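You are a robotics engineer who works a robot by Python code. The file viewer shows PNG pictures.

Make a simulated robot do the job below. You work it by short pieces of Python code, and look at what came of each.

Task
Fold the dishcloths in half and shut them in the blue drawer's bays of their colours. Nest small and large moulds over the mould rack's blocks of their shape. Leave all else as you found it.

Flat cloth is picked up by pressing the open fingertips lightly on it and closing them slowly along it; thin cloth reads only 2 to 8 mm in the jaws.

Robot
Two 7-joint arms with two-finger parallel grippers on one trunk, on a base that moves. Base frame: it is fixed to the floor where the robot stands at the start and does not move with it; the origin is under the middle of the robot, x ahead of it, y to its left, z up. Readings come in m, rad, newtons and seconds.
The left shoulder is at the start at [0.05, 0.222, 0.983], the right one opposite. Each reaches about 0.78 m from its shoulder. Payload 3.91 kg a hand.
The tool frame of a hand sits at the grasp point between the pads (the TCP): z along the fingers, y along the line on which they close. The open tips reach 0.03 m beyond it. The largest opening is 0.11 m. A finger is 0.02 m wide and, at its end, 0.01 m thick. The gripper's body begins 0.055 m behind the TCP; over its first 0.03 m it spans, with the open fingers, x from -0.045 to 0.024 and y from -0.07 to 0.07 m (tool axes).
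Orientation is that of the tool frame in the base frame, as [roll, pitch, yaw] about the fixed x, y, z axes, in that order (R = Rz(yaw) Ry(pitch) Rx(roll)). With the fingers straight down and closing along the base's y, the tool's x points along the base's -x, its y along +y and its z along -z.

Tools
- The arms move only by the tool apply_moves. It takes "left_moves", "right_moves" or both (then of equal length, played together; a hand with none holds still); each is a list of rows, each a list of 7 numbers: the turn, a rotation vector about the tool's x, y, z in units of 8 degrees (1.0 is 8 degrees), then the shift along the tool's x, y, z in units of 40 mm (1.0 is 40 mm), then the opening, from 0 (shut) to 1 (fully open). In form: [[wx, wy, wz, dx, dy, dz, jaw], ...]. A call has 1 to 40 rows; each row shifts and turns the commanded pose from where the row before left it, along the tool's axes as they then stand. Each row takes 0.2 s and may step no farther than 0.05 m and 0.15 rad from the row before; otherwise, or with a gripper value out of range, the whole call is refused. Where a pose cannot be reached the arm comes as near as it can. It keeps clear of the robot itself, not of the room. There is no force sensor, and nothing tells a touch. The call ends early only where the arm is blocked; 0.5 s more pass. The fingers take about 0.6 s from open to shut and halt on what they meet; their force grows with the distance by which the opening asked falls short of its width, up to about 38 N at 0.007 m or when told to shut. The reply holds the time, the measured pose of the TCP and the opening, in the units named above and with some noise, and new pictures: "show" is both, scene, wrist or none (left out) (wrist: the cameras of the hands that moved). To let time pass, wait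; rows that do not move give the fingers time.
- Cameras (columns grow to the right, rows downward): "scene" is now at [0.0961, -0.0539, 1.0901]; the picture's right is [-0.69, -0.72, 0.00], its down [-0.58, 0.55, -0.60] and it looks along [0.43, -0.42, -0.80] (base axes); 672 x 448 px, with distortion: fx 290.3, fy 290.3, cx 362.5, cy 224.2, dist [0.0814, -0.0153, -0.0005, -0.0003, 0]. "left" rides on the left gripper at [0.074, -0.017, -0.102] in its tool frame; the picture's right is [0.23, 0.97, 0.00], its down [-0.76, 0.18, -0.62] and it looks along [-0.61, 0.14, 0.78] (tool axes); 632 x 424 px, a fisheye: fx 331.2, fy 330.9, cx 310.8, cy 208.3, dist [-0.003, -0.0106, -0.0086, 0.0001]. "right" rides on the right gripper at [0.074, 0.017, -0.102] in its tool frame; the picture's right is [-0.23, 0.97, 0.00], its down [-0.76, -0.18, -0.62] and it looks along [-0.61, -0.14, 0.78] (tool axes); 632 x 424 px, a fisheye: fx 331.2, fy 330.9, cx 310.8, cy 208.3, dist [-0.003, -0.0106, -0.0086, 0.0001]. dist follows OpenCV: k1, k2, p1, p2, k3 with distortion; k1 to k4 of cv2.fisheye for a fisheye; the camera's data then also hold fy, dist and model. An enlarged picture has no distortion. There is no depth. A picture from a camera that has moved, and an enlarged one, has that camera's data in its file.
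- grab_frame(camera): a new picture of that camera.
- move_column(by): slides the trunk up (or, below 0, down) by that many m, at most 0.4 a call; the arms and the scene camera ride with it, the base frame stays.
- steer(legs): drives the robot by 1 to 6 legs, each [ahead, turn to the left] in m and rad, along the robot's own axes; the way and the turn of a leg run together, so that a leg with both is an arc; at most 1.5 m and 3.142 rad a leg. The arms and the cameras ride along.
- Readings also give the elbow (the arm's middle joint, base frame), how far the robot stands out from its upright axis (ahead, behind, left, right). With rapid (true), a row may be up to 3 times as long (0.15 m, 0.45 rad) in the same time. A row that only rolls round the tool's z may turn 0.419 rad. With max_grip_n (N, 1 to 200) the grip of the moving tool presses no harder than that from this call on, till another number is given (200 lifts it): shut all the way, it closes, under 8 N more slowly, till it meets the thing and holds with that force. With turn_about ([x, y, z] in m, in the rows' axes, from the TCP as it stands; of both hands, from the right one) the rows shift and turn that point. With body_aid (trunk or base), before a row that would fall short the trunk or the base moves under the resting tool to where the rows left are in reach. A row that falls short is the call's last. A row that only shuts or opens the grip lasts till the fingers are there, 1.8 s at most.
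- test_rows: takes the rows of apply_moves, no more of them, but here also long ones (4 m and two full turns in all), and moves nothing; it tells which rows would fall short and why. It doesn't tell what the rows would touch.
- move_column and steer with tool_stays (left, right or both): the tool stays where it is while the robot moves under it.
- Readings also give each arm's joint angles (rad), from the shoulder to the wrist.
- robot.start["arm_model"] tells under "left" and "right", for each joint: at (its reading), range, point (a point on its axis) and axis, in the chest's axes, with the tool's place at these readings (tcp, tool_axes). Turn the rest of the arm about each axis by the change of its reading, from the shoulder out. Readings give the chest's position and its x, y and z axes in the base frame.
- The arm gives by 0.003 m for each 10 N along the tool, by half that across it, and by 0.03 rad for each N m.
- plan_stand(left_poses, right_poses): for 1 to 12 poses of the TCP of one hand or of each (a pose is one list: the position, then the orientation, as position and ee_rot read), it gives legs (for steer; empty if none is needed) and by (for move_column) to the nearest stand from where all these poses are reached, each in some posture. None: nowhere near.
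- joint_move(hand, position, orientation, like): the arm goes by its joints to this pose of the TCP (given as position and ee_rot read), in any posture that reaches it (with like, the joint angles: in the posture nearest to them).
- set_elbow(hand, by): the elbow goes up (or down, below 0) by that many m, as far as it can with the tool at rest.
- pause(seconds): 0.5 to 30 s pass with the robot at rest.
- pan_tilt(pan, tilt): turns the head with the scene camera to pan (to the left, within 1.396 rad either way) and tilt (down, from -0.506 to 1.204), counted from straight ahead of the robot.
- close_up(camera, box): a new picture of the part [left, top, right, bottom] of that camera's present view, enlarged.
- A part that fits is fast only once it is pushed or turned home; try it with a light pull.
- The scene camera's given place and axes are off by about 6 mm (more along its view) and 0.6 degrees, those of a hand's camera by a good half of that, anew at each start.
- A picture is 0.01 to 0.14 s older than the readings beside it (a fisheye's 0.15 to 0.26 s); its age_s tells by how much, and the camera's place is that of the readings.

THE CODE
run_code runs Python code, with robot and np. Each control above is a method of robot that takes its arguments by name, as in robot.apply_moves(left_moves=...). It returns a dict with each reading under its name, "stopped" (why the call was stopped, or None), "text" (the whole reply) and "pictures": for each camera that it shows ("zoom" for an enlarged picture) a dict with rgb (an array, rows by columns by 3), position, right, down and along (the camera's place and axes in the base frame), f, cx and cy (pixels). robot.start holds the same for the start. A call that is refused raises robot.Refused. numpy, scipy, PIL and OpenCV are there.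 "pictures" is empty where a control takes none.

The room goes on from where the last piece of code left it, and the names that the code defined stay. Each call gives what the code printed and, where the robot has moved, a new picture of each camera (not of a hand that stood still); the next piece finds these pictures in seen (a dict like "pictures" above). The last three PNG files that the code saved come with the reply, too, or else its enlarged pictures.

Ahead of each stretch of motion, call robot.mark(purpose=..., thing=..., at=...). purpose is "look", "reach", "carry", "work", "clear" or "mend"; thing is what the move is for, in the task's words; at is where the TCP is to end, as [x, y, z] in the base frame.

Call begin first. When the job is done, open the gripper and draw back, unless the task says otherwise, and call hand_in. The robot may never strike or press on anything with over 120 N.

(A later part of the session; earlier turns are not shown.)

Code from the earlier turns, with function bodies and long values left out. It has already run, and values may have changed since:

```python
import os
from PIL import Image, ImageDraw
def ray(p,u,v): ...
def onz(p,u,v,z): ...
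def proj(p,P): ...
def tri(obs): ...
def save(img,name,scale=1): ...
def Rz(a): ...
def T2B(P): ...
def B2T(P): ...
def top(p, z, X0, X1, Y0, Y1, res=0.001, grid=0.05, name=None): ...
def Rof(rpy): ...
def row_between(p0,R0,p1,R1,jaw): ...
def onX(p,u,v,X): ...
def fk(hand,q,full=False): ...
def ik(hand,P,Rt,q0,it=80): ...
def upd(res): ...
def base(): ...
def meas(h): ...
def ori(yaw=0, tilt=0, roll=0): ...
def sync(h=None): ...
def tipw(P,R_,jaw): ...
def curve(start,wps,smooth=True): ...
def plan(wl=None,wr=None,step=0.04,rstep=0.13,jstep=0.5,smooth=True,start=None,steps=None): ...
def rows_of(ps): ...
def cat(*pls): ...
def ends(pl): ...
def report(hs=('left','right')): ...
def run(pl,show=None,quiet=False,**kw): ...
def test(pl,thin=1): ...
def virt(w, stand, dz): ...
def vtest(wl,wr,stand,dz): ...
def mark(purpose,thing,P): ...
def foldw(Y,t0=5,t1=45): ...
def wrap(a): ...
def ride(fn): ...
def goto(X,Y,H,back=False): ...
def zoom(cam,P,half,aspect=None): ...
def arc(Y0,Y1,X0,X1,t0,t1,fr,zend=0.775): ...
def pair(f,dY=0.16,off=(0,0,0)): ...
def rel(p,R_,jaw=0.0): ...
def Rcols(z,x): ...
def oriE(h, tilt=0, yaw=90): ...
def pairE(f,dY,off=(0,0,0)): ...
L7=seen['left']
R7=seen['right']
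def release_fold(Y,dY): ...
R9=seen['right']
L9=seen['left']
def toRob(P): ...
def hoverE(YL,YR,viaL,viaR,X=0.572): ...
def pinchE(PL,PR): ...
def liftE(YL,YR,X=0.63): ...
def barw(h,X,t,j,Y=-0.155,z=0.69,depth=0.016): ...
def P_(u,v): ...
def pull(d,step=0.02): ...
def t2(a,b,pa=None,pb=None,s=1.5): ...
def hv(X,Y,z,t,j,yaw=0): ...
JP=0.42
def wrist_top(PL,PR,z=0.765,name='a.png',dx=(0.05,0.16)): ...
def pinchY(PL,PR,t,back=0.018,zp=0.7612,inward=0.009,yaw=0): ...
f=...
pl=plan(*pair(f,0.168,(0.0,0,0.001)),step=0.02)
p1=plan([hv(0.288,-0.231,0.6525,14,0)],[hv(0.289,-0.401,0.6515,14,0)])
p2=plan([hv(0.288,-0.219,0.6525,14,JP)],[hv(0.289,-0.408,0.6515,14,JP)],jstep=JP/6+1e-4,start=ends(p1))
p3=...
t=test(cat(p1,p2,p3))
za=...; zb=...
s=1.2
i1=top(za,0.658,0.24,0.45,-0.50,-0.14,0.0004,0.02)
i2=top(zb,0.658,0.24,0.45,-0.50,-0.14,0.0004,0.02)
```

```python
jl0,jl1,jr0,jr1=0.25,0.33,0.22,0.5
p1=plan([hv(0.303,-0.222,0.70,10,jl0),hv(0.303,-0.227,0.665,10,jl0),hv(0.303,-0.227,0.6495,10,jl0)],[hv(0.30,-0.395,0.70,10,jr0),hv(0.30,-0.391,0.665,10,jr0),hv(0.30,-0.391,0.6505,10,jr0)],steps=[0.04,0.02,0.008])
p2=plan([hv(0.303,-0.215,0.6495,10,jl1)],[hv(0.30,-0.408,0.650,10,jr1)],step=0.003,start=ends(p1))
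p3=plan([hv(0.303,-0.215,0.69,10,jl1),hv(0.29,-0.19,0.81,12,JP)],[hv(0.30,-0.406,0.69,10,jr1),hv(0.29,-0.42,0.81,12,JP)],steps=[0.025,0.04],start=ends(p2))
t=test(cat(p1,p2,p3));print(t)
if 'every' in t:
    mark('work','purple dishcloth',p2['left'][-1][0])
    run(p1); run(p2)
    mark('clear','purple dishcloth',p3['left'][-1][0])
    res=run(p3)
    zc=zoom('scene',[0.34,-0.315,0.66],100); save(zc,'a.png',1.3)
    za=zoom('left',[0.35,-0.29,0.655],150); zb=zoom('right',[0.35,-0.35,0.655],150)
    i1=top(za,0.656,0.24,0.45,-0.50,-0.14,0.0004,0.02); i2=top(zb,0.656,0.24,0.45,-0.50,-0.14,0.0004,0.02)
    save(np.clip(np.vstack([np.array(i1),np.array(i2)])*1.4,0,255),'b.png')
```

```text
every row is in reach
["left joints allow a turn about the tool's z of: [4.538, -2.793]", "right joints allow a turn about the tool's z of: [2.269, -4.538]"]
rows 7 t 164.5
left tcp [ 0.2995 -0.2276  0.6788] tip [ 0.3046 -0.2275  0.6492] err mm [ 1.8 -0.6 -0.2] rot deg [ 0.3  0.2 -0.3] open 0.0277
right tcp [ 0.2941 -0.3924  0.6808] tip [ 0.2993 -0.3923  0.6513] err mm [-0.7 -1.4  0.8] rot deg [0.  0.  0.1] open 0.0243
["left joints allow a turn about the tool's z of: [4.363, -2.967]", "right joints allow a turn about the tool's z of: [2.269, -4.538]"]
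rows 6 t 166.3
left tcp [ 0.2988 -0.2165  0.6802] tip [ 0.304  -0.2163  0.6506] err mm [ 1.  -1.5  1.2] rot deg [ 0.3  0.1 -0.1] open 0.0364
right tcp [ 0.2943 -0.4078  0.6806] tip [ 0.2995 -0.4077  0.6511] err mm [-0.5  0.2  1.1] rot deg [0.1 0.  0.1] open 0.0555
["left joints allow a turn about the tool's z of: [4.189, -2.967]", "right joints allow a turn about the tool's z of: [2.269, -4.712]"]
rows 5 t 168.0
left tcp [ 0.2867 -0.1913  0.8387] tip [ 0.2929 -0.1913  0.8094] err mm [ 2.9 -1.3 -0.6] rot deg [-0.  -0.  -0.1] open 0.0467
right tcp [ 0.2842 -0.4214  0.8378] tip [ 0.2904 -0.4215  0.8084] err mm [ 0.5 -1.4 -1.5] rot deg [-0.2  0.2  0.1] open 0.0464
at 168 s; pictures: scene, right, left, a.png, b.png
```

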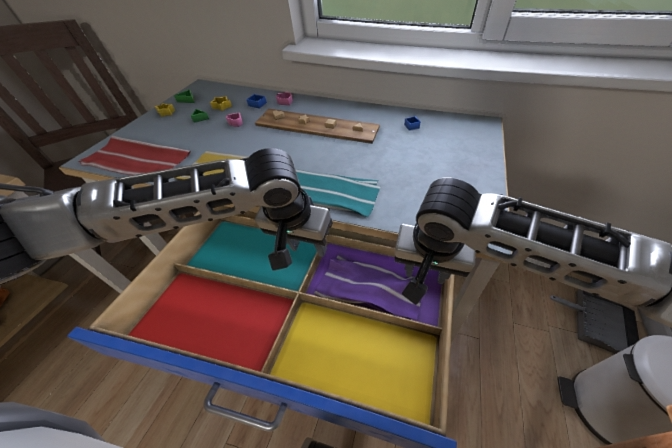

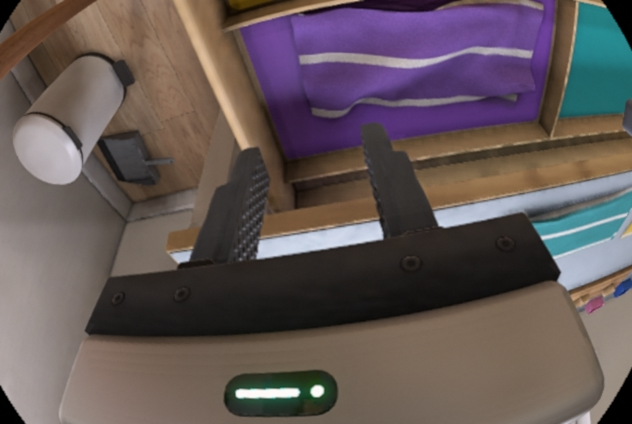

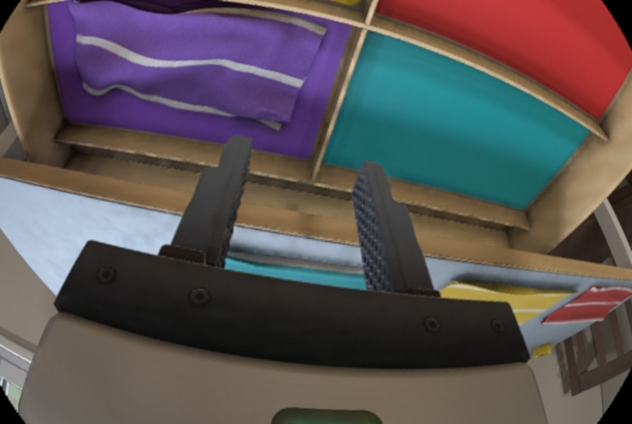

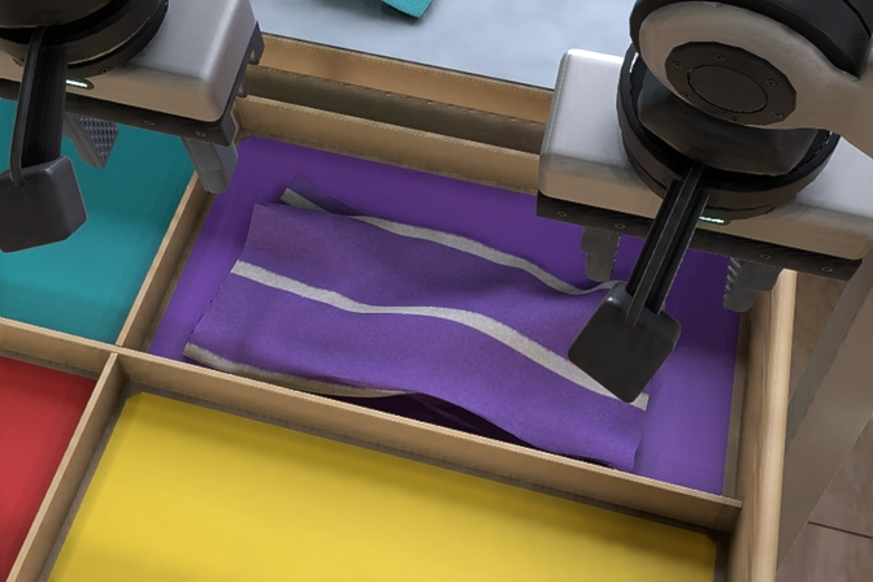

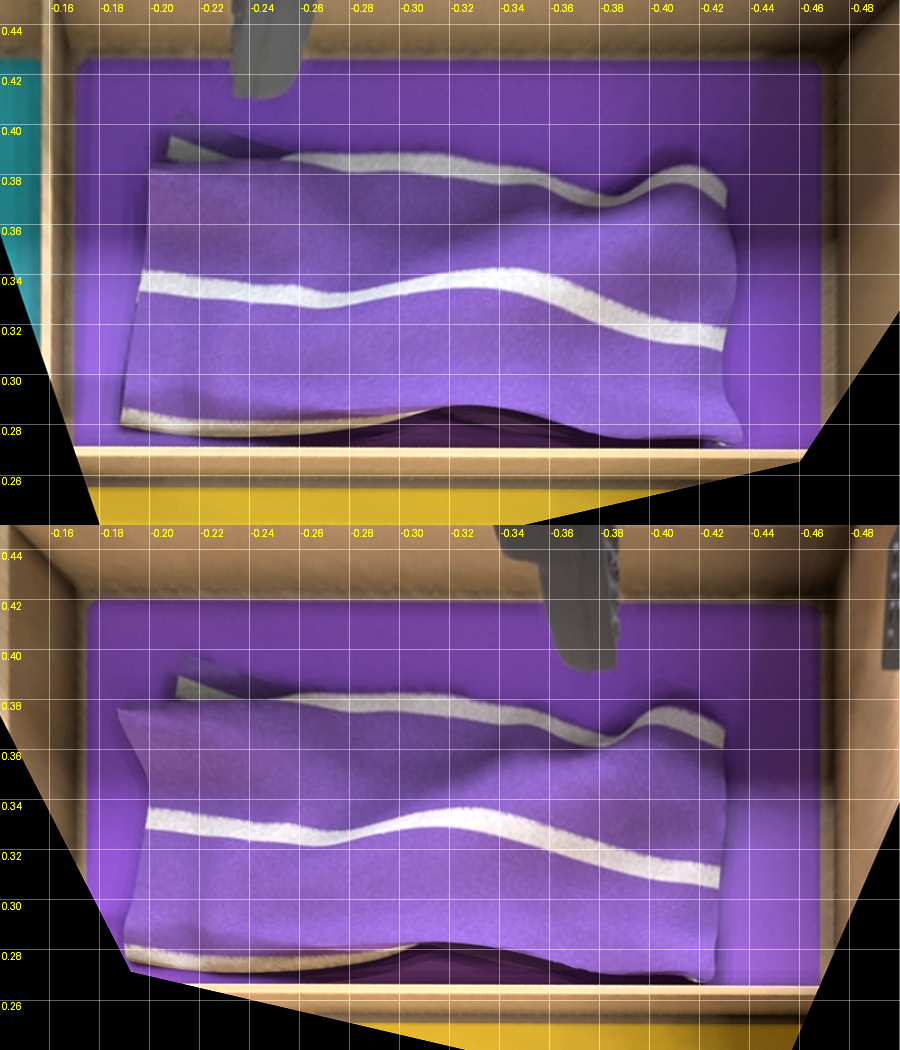

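```python
fs=sorted(os.listdir('pics')); print(len(fs)); print([f for f in fs if 'left' in f][-22:])
im=Image.open('pics/'+[f for f in fs if 'left' in f][-1]); print(im.info)
```

```text
728
['331_left.json', '331_left.png', '340_left.json', '340_left.png', '342_left.json', '342_left.png', '346_left.json', '346_left.png', '350_left.json', '350_left.png', '355_left.json', '355_left.png', '362_left.json', '362_left.png', '368_left.json', '368_left.png', '372_left.json', '372_left.png', '379_left.json', '379_left.png', '383_left.json', '383_left.png']
{}
at 168 s; pictures: none, as the robot has not moved
```

```python
import json
print(open('pics/383_left.json').read())
for f in fs:
    if f.endswith('left.json') and 285<=int(f[:3])<=325:
        d=json.load(open('pics/'+f)); print(f,B2T(d['position']))
```

```text
{"position": [0.0913, -0.2687, 0.922], "right": [0.1893, 0.981, -0.0444], "down": [0.6354, -0.0879, 0.7671], "along": [0.7486, -0.1735, -0.6399], "f": 331.2, "cx": 310.8, "cy": 208.3, "fy": 330.9, "dist": [-0.003, -0.0106, -0.0086, 0.0001], "model": "fisheye", "age_s": 0.158}
286_left.json [ 0.4425 -0.2596  1.008 ]
288_left.json [ 0.4439 -0.2594  1.0079]
293_left.json [ 0.2275 -0.3081  1.0077]
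296_left.json [ 0.2429 -0.0777  0.8055]
300_left.json [ 0.2429 -0.0777  0.8055]
302_left.json [ 0.2918 -0.0858  0.7562]
308_left.json [ 0.094  -0.0845  0.7546]
312_left.json [-0.0074 -0.0855  0.755 ]
323_left.json [-0.0825 -0.0862  0.7528]
at 168 s; pictures: none, as the robot has not moved
```

```python
def load(n):
    d=json.load(open(f'pics/{n}.json')); d['rgb']=np.array(Image.open(f'pics/{n}.png').convert('RGB')); return d
A=load('312_left');B=load('323_left')
X,e=tri([(A,32,160),(B,99,139)]); print(toRob(B2T(X)),e)
y=toRob(B2T(X))[1]
def onYrob(p,u,v,y):
    o,d=ray(p,u,v); o1=toRob(B2T(o)); d1=toRob(B2T(o+d))-o1; return o1+d1*(y-o1[1])/d1[1]
print([onYrob(B,u,v,y).round(3) for u,v in [(145,140),(122,185),(122,240),(75,234)]])
Rk=robot.grab_frame(camera='right')['pictures']['right']
print([onYrob(R9,u,v,-y) for u,v in []])
```

```text
[0.1186 0.1628 0.466 ] [0.0002, 0.0002]
[array([0.157, 0.163, 0.493]), array([0.113, 0.163, 0.548]), array([0.091, 0.163, 0.602]), array([0.064, 0.163, 0.579])]
[]
at 168 s; pictures: none, as the robot has not moved
```

```python
rs=[f[:-5] for f in fs if f.endswith('right.json')]
ims=[top(p,0.0,-1.0,0.5,-1.0,1.0,0.004,0.2) for p in (L7,R7,L9,R9,load('293_left'),Rk)]
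save(np.vstack([np.hstack([np.array(i) for i in ims[:3]]),np.hstack([np.array(i) for i in ims[3:]])]),'a.png')
```

```text
at 168 s; pictures: a.png
```

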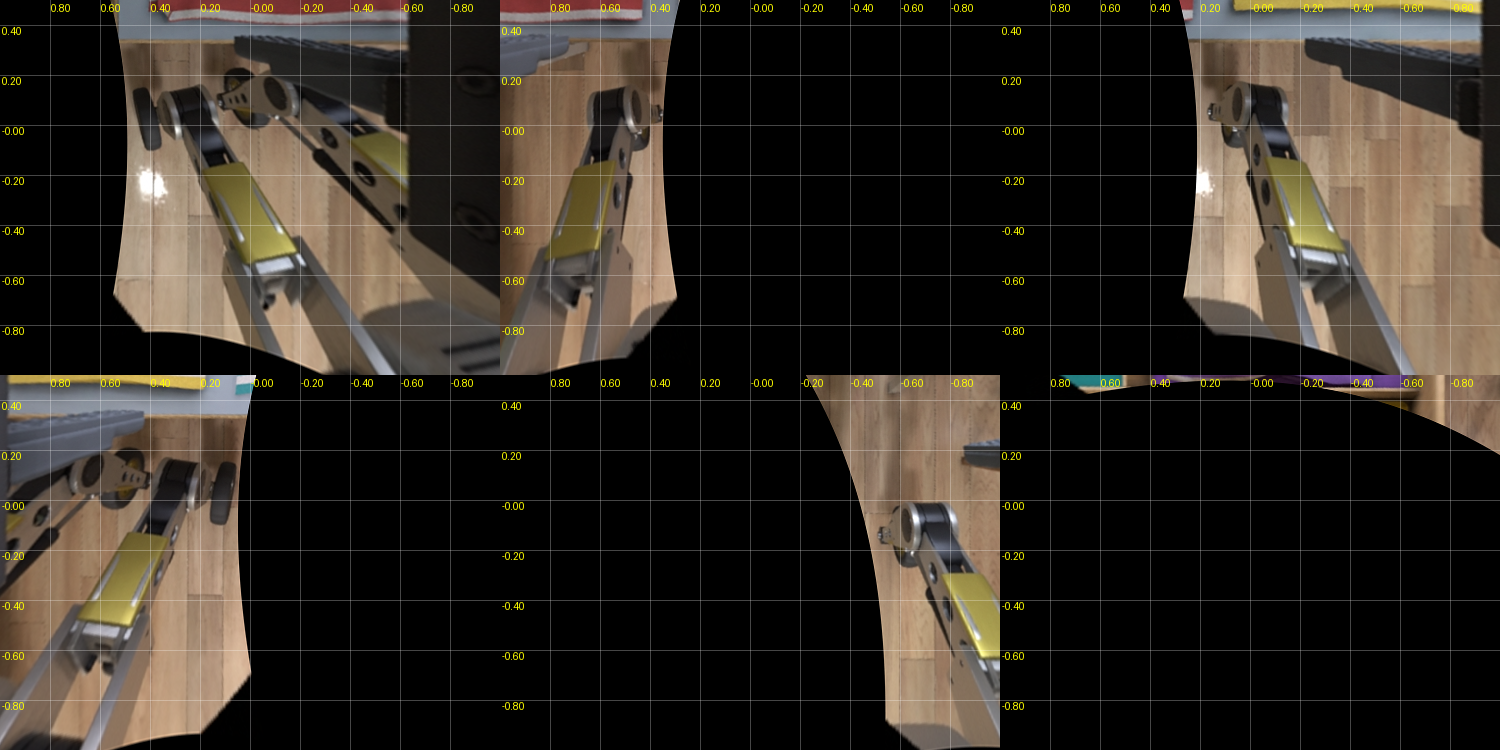

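```python
def simlegs(b,legs,n=20):
    x,y,h=b[0],b[1],np.radians(b[2]); out=[]
    for d,a in legs:
        for k in range(n):
            x+=d/n*np.cos(h+a/n/2); y+=d/n*np.sin(h+a/n/2); h+=a/n; out.append((x,y,h))
    return np.array(out)
def clearance(tr,panel=0.048):
    m=9
    for x,y,h in tr:
        for px,py in [(0.085,0.17),(0.085,-0.17),(0.085,0.1),(0.085,-0.1),(-0.06,0.17),(-0.06,-0.17)]:
            X=x+px*np.cos(h)-py*np.sin(h); Y=y+px*np.sin(h)+py*np.cos(h)
            lim=panel-0.043 if -0.25<Y<-0.07 else (panel if -0.52<Y<0.20 else 0.41)
            m=min(m,lim-X)
    return m
def shift_legs(X,Y,H=0,Xb=-0.235,side=-1):
    # back arc to heading side*90, straight, forward arc to heading H
    b=base(); a1=np.radians(side*90-b[2]); a2=np.radians(H-side*90)
    R1=(b[0]-Xb)/(1-side*np.sin(np.radians(b[2]))); R2=(X-Xb)/(1-side*np.sin(np.radians(H)))
    l1=[-abs(a1)*R1,a1]; l3=[abs(a2)*R2,a2]
    e=simlegs(b,[l1,l3])[-1]; l2=[side*(Y-e[1]),0]
    return [[float(v) for v in l] for l in (l1,l2,l3)]
legs=shift_legs(-0.10,-0.115); tr=simlegs(base(),legs); print(legs,tr[-1],clearance(tr))
for Xp in (0.462,):
  for X0 in (-0.10,):
    W=lambda h,Y,Y2:[tipw([0.36,Y,0.83],oriE(h,0,45),0.3),tipw([Xp,Y,0.80],oriE(h),0.3),tipw([Xp,Y,0.76],oriE(h),0.3),tipw([0.44,Y,0.88],oriE(h,5),0),tipw([0.40,Y2,0.85],oriE(h,10),0),tipw([0.395,Y2,0.765],oriE(h,15),0),tipw([0.30,Y2,0.662],oriE(h,28),0)]
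    print(vtest(W('left',-0.05,0.098),W('right',-0.258,-0.11),(X0,-0.115,0),0))
```

```text
[[-0.15980984688757272, -1.5804393595175525], [-0.3216881094279268, 0.0], [0.212057504117311, 1.5707963267948966]] [-0.1   -0.115 -0.   ] 0.019991863816359364
every row is in reach
at 168 s; pictures: scene
```

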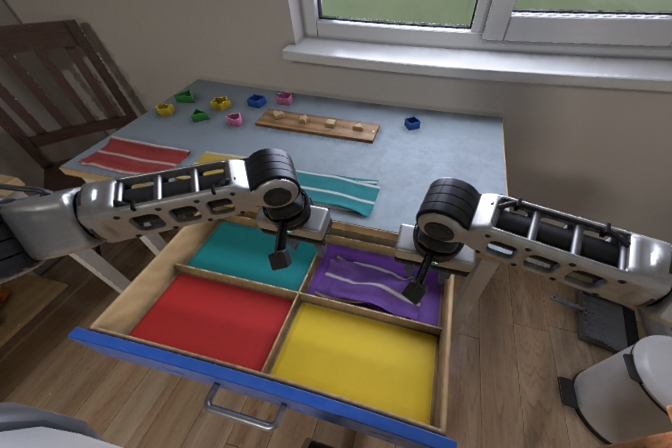

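```python
mark('reach','teal dishcloth',[0.46,-0.05,0.792])
legs=shift_legs(-0.108,-0.115,Xb=-0.24)
res=ride(lambda:robot.steer(legs=legs)); print(base())
JE=0.33
pl=plan([tipw([0.38,0.04,0.825],oriE('left',5,40),0.38),tipw([0.455,-0.05,0.805],oriE('left'),JE)],[tipw([0.38,-0.21,0.825],oriE('right',5,40),0.38),tipw([0.455,-0.258,0.805],oriE('right'),JE)],step=0.04,rstep=0.14)
t=test(pl);print(t)
if 'every' in t:
    res=run(pl)
    za=zoom('left',[0.47,-0.05,0.77],120); zb=zoom('right',[0.47,-0.258,0.77],120); save(za,'b.png',1.2); save(zb,'c.png',1.2)
    wrist_top([0.455,-0.05],[0.455,-0.258])
```

```text
[-0.1028 -0.118  -0.0205]
every row is in reach
["left joints allow a turn about the tool's z of: [2.094, -4.014]", "right joints allow a turn about the tool's z of: [4.014, -2.094]"]
rows 12 t 191.0
left tcp [ 0.4564 -0.0492  0.8355] tip [ 0.4563 -0.0493  0.8055] err mm [1.4 0.8 0.5] rot deg [-0.2  0.1 -0.1] open 0.0365
right tcp [ 0.4556 -0.259   0.8332] tip [ 0.4555 -0.2589  0.8032] err mm [ 0.6 -1.  -1.8] rot deg [0.1 0.3 0. ] open 0.0362
at 191 s; pictures: scene, right, left, b.png, c.png, a.png
```

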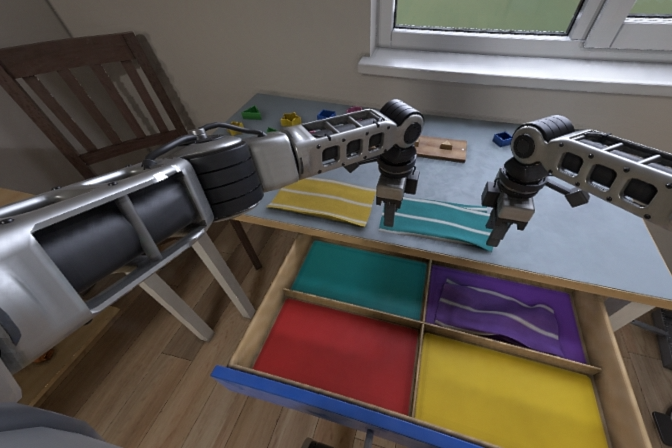

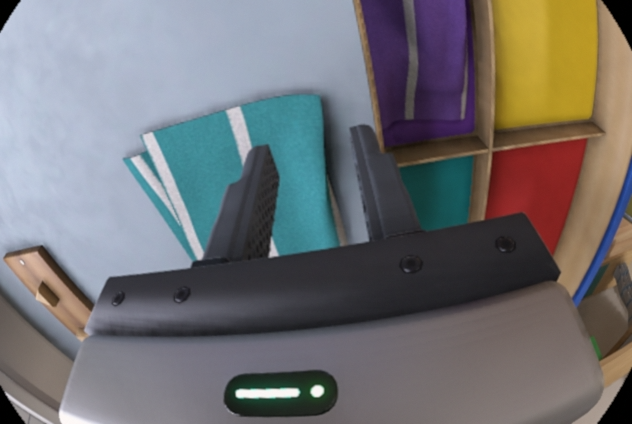

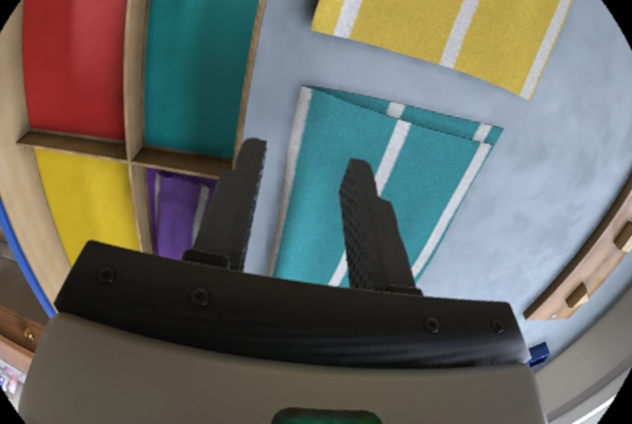

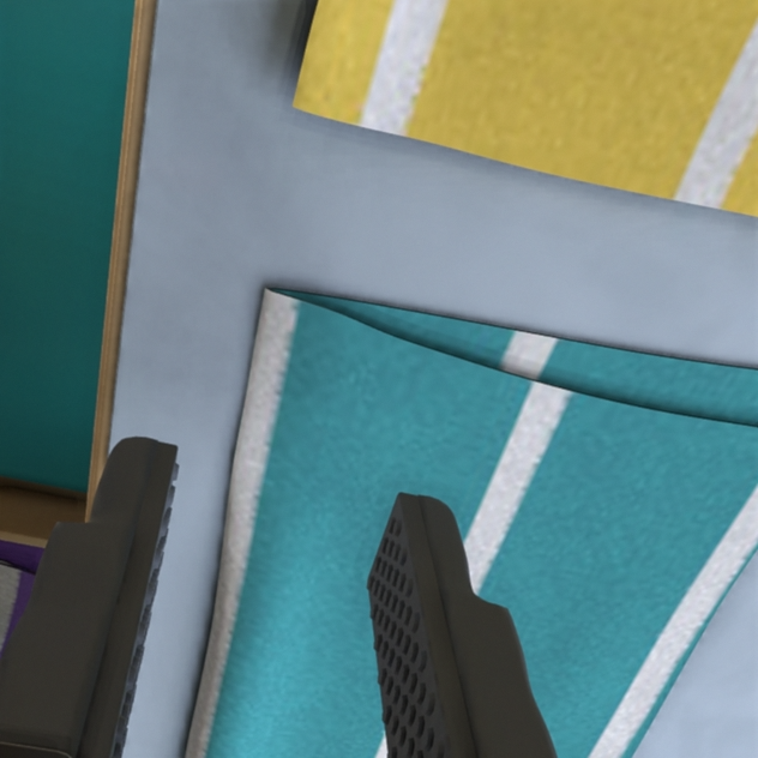

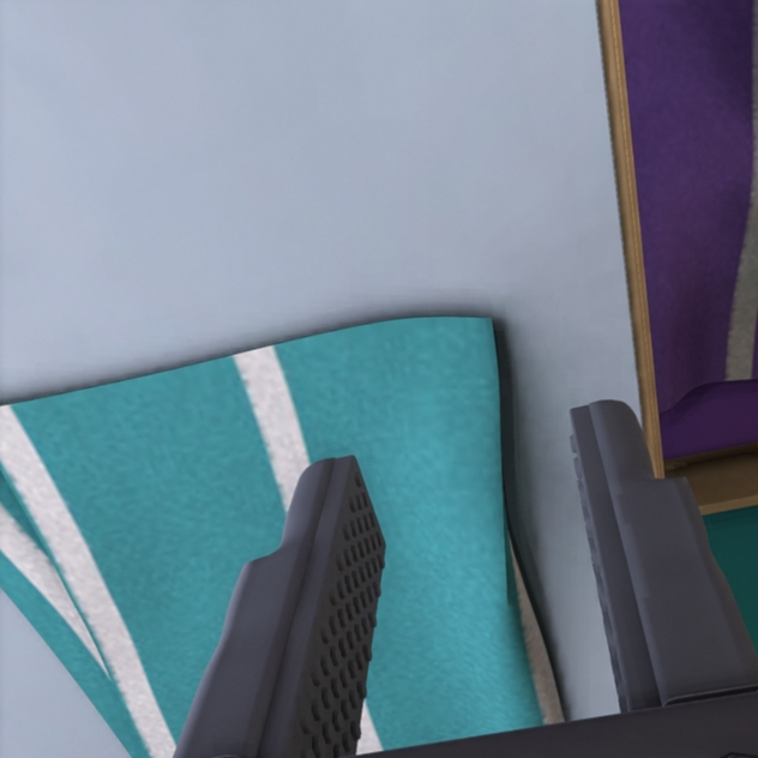

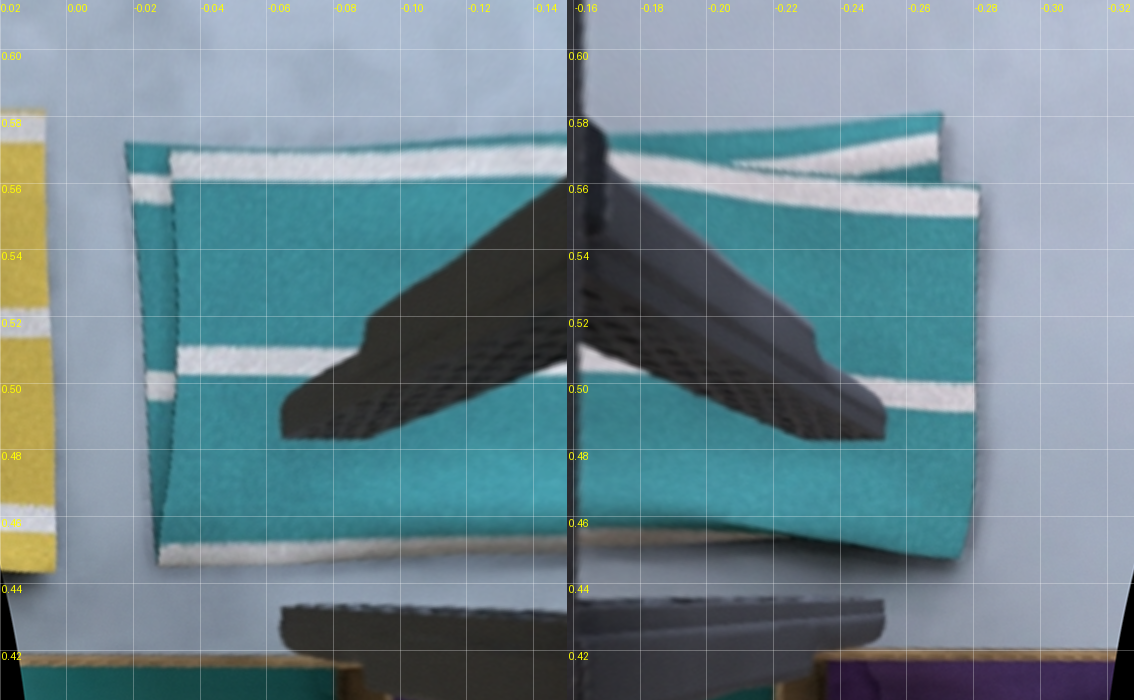

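```python
def grabCrease(PL,PR,j=0.27,zp=0.7608,dx=-0.002,yawL=None):
    def W(h,P): return [tipw([P[0],P[1],0.775],oriE(h),j),tipw([P[0],P[1],zp],oriE(h),j)]
    p1=plan(W('left',PL),W('right',PR),steps=[0.02,0.007])
    p2=plan([tipw([PL[0]+dx,PL[1],zp],oriE('left'),0)],[tipw([PR[0]+dx,PR[1],zp],oriE('right'),0)],jstep=j/3+1e-4,start=ends(p1))
    tt=test(cat(p1,p2)); print(tt)
    if 'every' not in tt: return None
    run(p1)
    return run(p2)
res=grabCrease([0.456,-0.048],[0.459,-0.256])
za=zoom('left',[0.455,-0.048,0.77],100); zb=zoom('right',[0.458,-0.258,0.77],100)
```

```text
every row is in reach
["left joints allow a turn about the tool's z of: [2.094, -4.014]", "right joints allow a turn about the tool's z of: [4.014, -1.92]"]
rows 4 t 192.4
left tcp [ 0.4555 -0.0483  0.7927] tip [ 0.4555 -0.0483  0.7627] err mm [-0.5 -0.3  1.9] rot deg [-0.1  0.  -0.1] open 0.0298
right tcp [ 0.4605 -0.2575  0.7923] tip [ 0.4606 -0.2575  0.7623] err mm [ 1.5 -1.5  1.5] rot deg [ 0.1 -0.4 -0. ] open 0.0293
["left joints allow a turn about the tool's z of: [2.094, -4.014]", "right joints allow a turn about the tool's z of: [4.014, -1.92]"]
rows 3 t 198.6
left tcp [ 0.4556 -0.0479  0.7909] tip [ 0.4558 -0.048   0.7609] err mm [1.6 0.1 0.1] rot deg [-0.1 -0.4 -0.1] open 0.0008
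right tcp [ 0.4589 -0.2559  0.7922] tip [ 0.4589 -0.2559  0.7622] err mm [1.9 0.1 1.4] rot deg [ 0.2 -0.1  0.3] open 0.0031
at 199 s; pictures: scene, right, left, 401_zoom.png, 403_zoom.png
```

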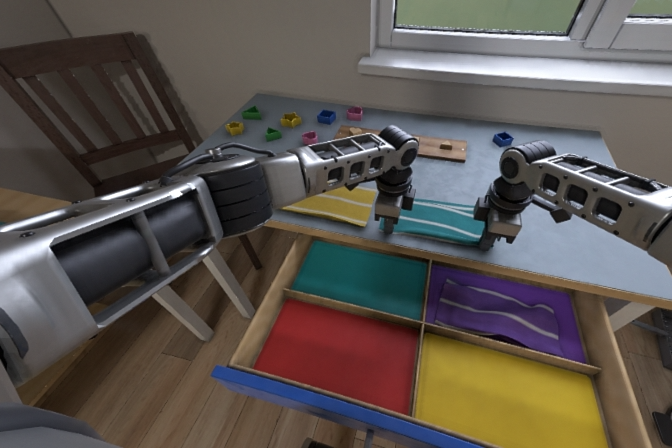

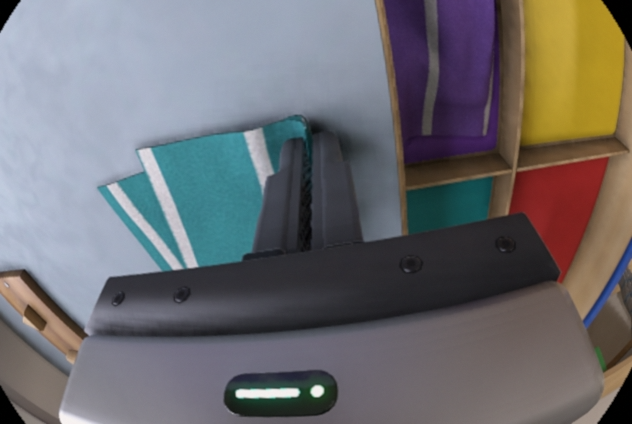

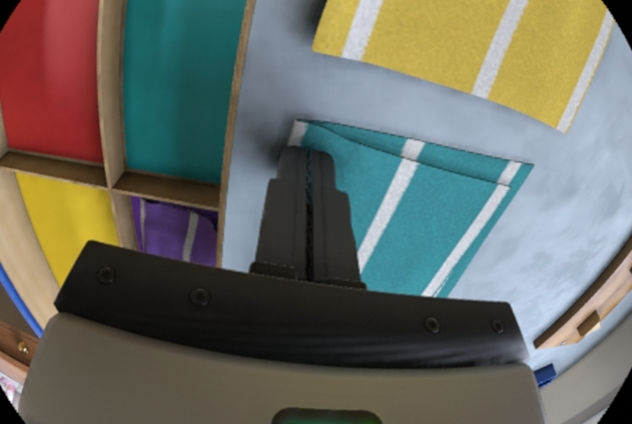

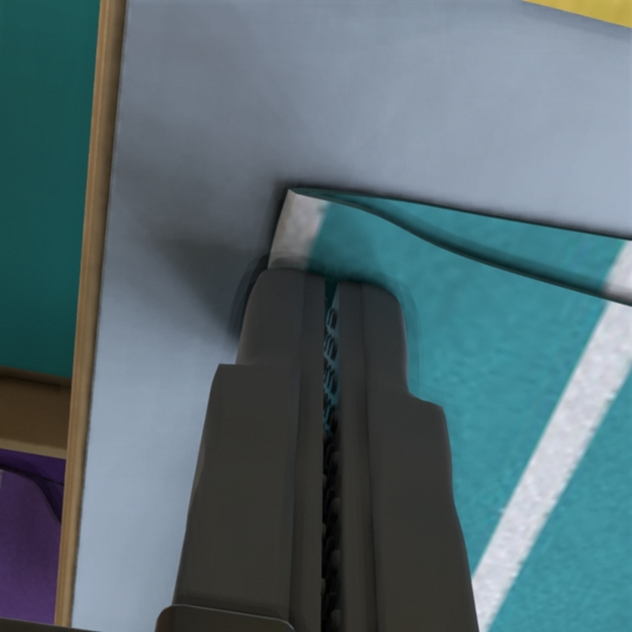

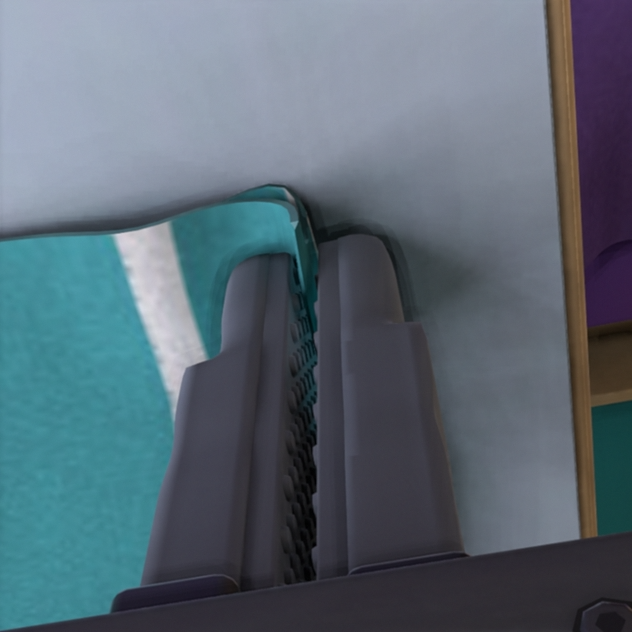

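```python
sync('left')
zp=0.7608
pl=plan([tipw([0.457,-0.048,0.769],oriE('left',1),0.2),tipw([0.464,-0.048,0.769],oriE('left',3),0.44),tipw([0.465,-0.048,0.7605],oriE('left',3),0.44)],
        [tipw([0.463,-0.256,zp],oriE('right',0),0.125),tipw([0.4695,-0.256,zp],oriE('right',0),0.25),tipw([0.4755,-0.256,zp],oriE('right',0),0.365)],step=0.004,smooth=False)
t=test(pl);print(t)
if 'every' in t:
    mark('mend','teal dishcloth',pl['left'][-1][0])
    res=run(pl)
    za=zoom('left',[0.48,-0.048,0.77],120); zb=zoom('right',[0.49,-0.258,0.77],130); save(za,'b.png'); save(zb,'c.png')
    wrist_top([0.455,-0.05],[0.455,-0.258])
```

```text
every row is in reach
["left joints allow a turn about the tool's z of: [2.094, -4.014]", "right joints allow a turn about the tool's z of: [4.014, -1.92]"]
rows 6 t 200.3
left tcp [ 0.4604 -0.0466  0.7914] tip [ 0.4617 -0.0466  0.7614] err mm [-3.   1.4  0.9] rot deg [-0.1  0.6 -0.1] open 0.049
right tcp [ 0.4757 -0.2571  0.7935] tip [ 0.4755 -0.2572  0.7635] err mm [ 0.2 -1.1  2.7] rot deg [-0.1  0.2 -0.1] open 0.0405
at 200 s; pictures: scene, right, left, b.png, c.png, a.png
```

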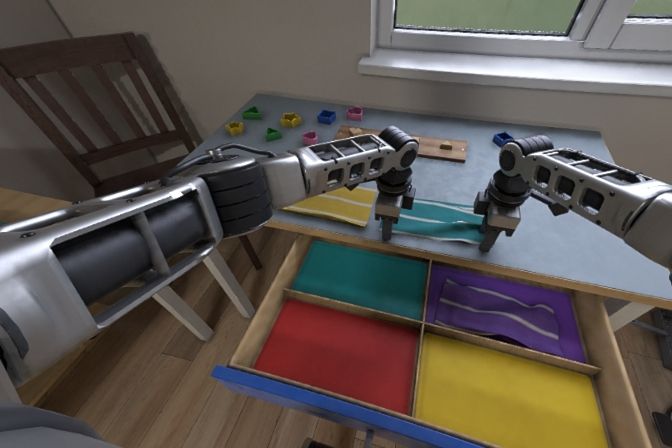

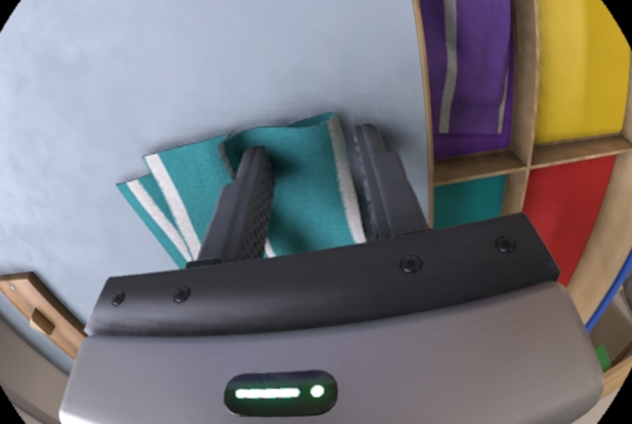

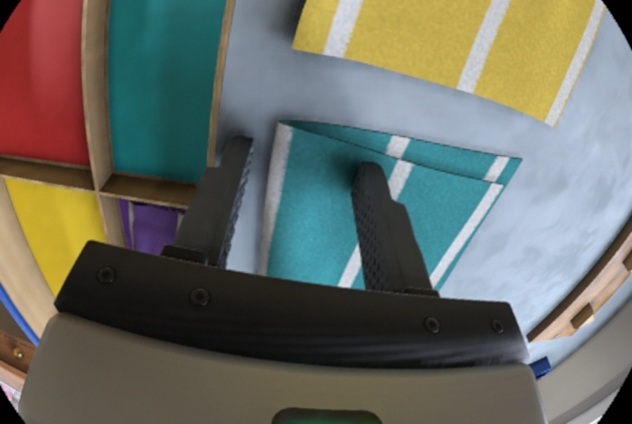

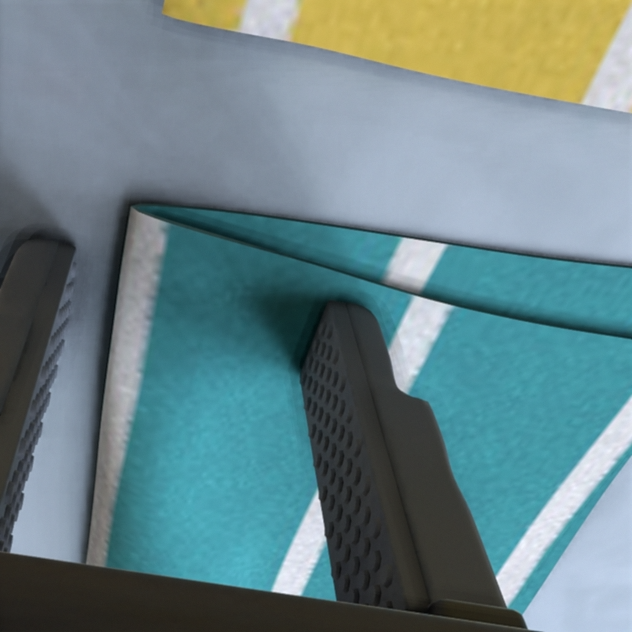

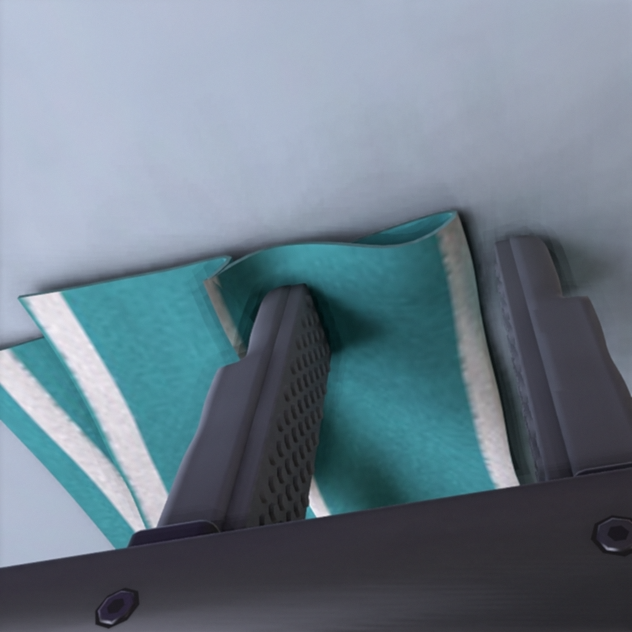

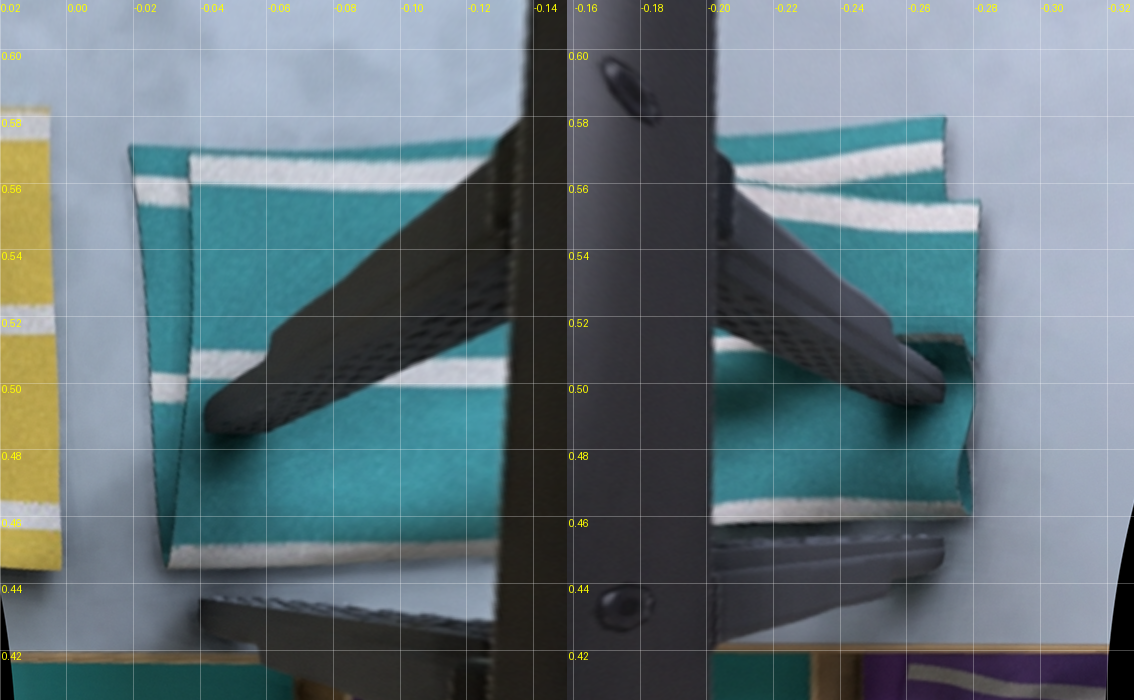

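```python
p1=plan([tipw([0.465,-0.048,0.7602],oriE('left',4),0.44)],[tipw([0.4755,-0.256,0.7603],oriE('right',5),0.365)])
p2=plan([tipw([0.487,-0.048,0.7602],oriE('left',6),0)],[tipw([0.494,-0.256,0.7603],oriE('right',7),0)],jstep=0.44/8+1e-4,start=ends(p1))
for h in p2: p2[h]+=[p2[h][-1]]
t=test(cat(p1,p2));print(t)
if 'every' in t:
    mark('reach','teal dishcloth',p2['left'][-1][0])
    res=run(cat(p1,p2))
    za=zoom('left',[0.485,-0.048,0.77],100); zb=zoom('right',[0.493,-0.258,0.77],100)
```

```text
every row is in reach
["left joints allow a turn about the tool's z of: [2.094, -4.014]", "right joints allow a turn about the tool's z of: [4.014, -1.92]"]
rows 10 t 202.3
left tcp [ 0.4808 -0.0477  0.7913] tip [ 0.4835 -0.0475  0.7614] err mm [-3.1  0.3  1.3] rot deg [ 0.3  0.8 -0.1] open 0.0055
right tcp [ 0.4908 -0.2549  0.7921] tip [ 0.4944 -0.2551  0.7623] err mm [0.4 1.1 2. ] rot deg [-0.2  0.   0. ] open 0.009
at 202 s; pictures: scene, right, left, 417_zoom.png, 419_zoom.png
```

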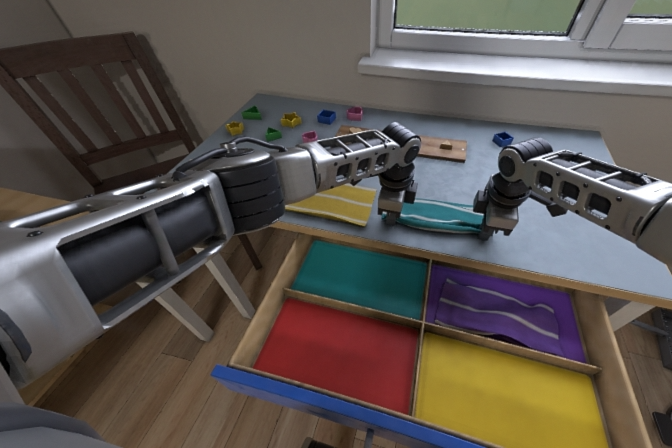

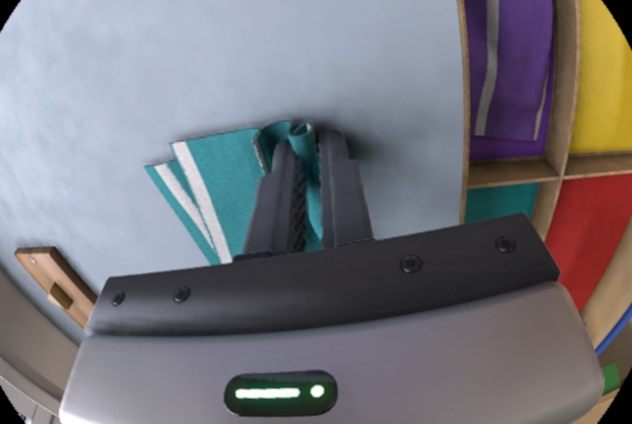

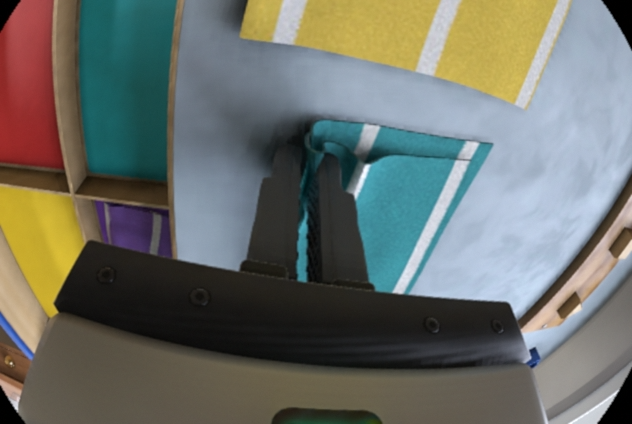

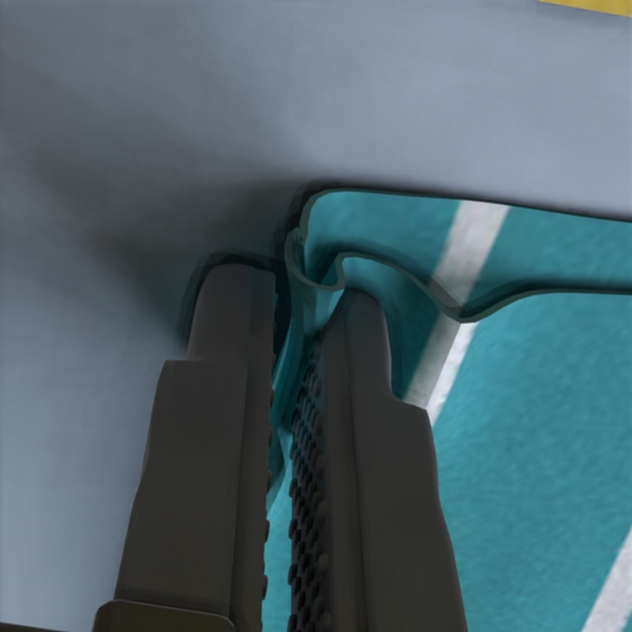

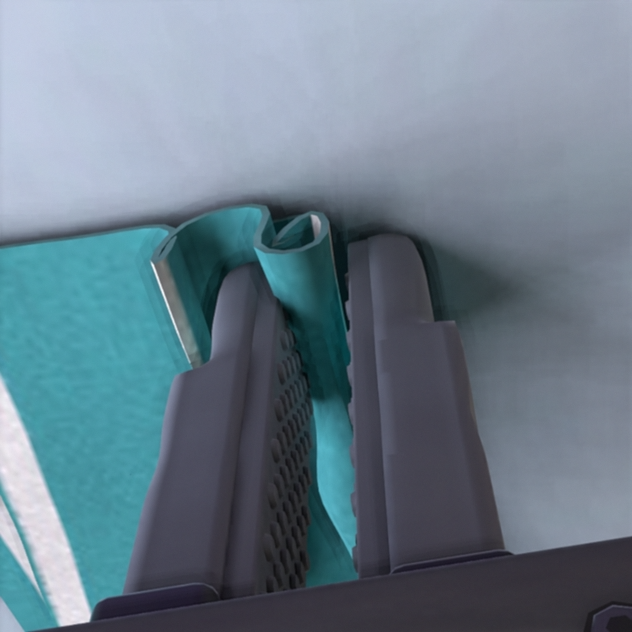

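```python
f=[(0.478,-0.047,0.81,5,0),(0.45,-0.035,0.872,4,0),(0.405,0.04,0.87,4,0),(0.392,0.098,0.80,8,0)]
pl=plan(*pairE(f,0.209,(0.003,0,0)),step=0.028)
t=test(pl);print(t)
if 'every' in t:
    mark('carry','teal dishcloth',tipw([0.31,0.098,0.655],oriE('left',8),0)[0])
    res=run(pl)
    zc=zoom('scene',[0.39,-0.005,0.74],100); save(zc,'a.png',1.3)
    za=zoom('left',[0.39,0.098,0.76],110); zb=zoom('right',[0.39,-0.11,0.76],110); save(za,'b.png'); save(zb,'c.png')
```

```text
every row is in reach
["left joints allow a turn about the tool's z of: [2.269, -4.887]", "right joints allow a turn about the tool's z of: [4.014, -2.618]"]
rows 11 t 205.0
left tcp [0.388  0.0984 0.8301] tip [0.3918 0.0984 0.8003] err mm [0.1 0.4 0.4] rot deg [ 0.   0.6 -0.2] open 0.0036
right tcp [ 0.3924 -0.1118  0.8291] tip [ 0.3966 -0.1118  0.7994] err mm [ 1.6 -0.8 -0.6] rot deg [0.1 0.  0. ] open 0.0089
at 206 s; pictures: scene, right, left, a.png, b.png, c.png
```

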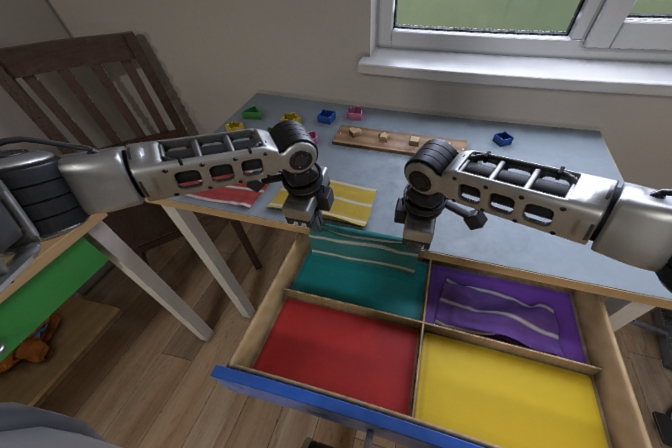

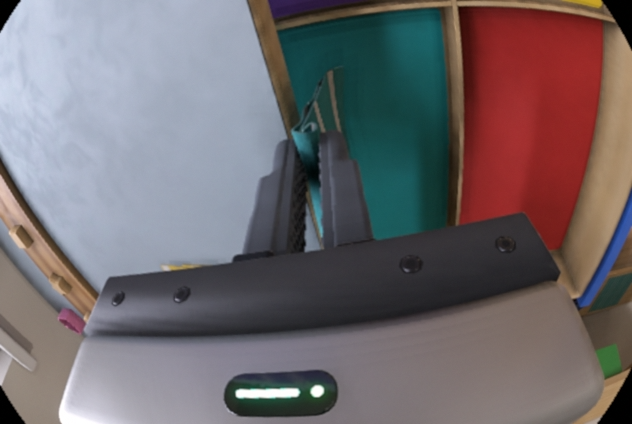

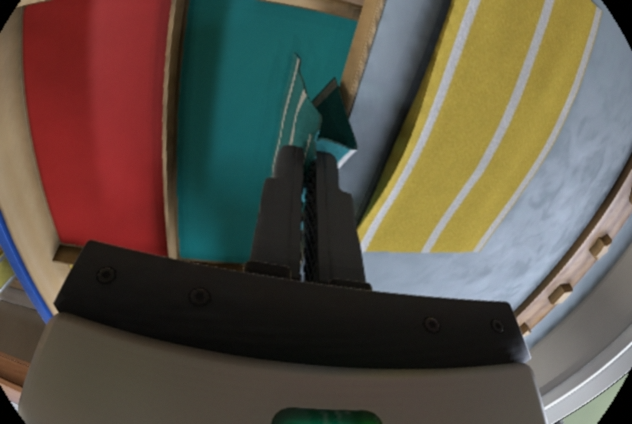

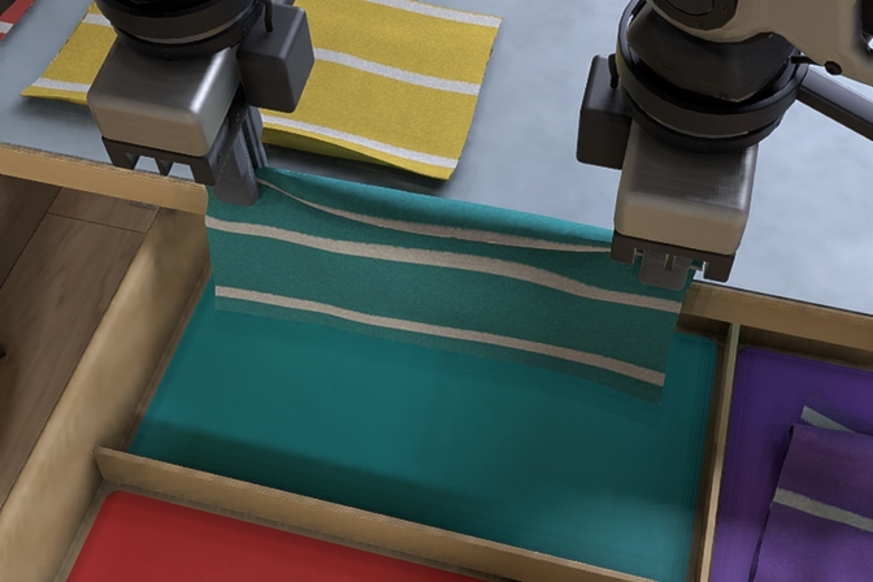

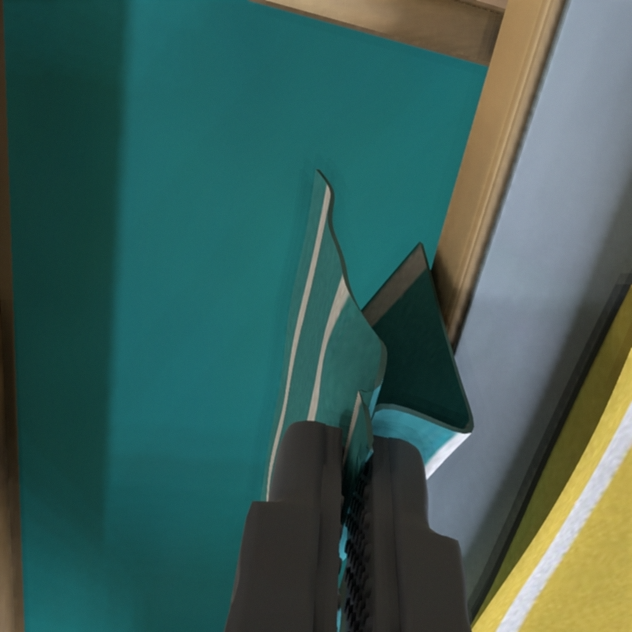

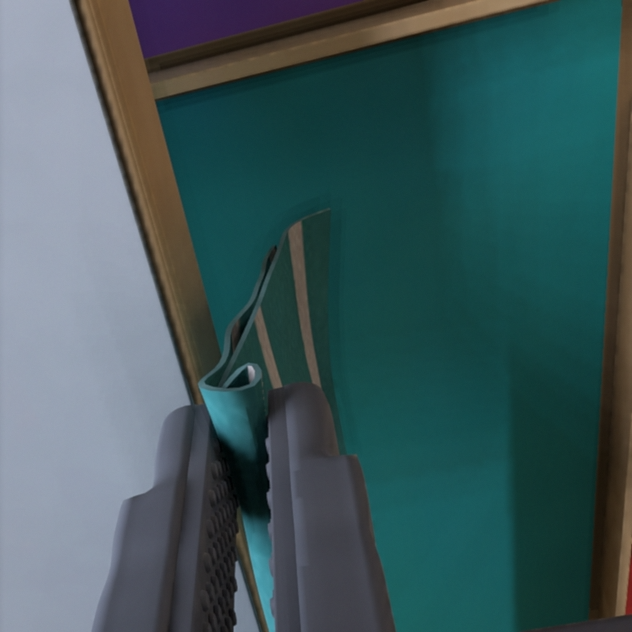

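```python
for nm,obs in [('low left',[(za,318,170),(zc,215/1.3,308/1.3)]),('low right',[(zb,331,208),(zc,660/1.3,405/1.3)])]:
    X,e=tri(obs); print(nm,B2T(X),e)
```

```text
low left [0.3888 0.1228 0.6872] [0.0019, 0.0019]
low right [ 0.3834 -0.1256  0.6938] [0.0016, 0.0016]
at 206 s; pictures: none, as the robot has not moved
```

```python
f=[(0.398,0.098,0.787,26,0),(0.399,0.098,0.770,30,0),(0.374,0.098,0.752,28,0),(0.343,0.098,0.720,22,0),(0.317,0.098,0.682,14,0),(0.305,0.098,0.658,9,0)]
pl=plan(*pairE(f,0.209,(-0.001,0,0)),step=0.018)
t=test(pl);print(t)
if 'every' in t:
    res=run(pl)
    zc=zoom('scene',[0.35,-0.005,0.66],100); save(zc,'a.png',1.3)
    za=zoom('left',[0.34,0.098,0.66],140); zb=zoom('right',[0.34,-0.11,0.66],140); save(za,'b.png'); save(zb,'c.png')
```

```text
every row is in reach
["left joints allow a turn about the tool's z of: [2.967, -4.538]", "right joints allow a turn about the tool's z of: [3.84, -3.142]"]
rows 12 t 208.5
left tcp [0.3057 0.0982 0.6975] tip [0.311  0.0982 0.668 ] err mm [5.4 0.2 9.9] rot deg [ 0.1 -1.1 -0.1] open 0.0037
right tcp [ 0.3068 -0.1119  0.696 ] tip [ 0.3118 -0.112   0.6664] err mm [ 7.5 -0.9  8.4] rot deg [-0.1 -0.7 -0.2] open 0.008
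at 208 s; pictures: scene, right, left, a.png, b.png, c.png
```

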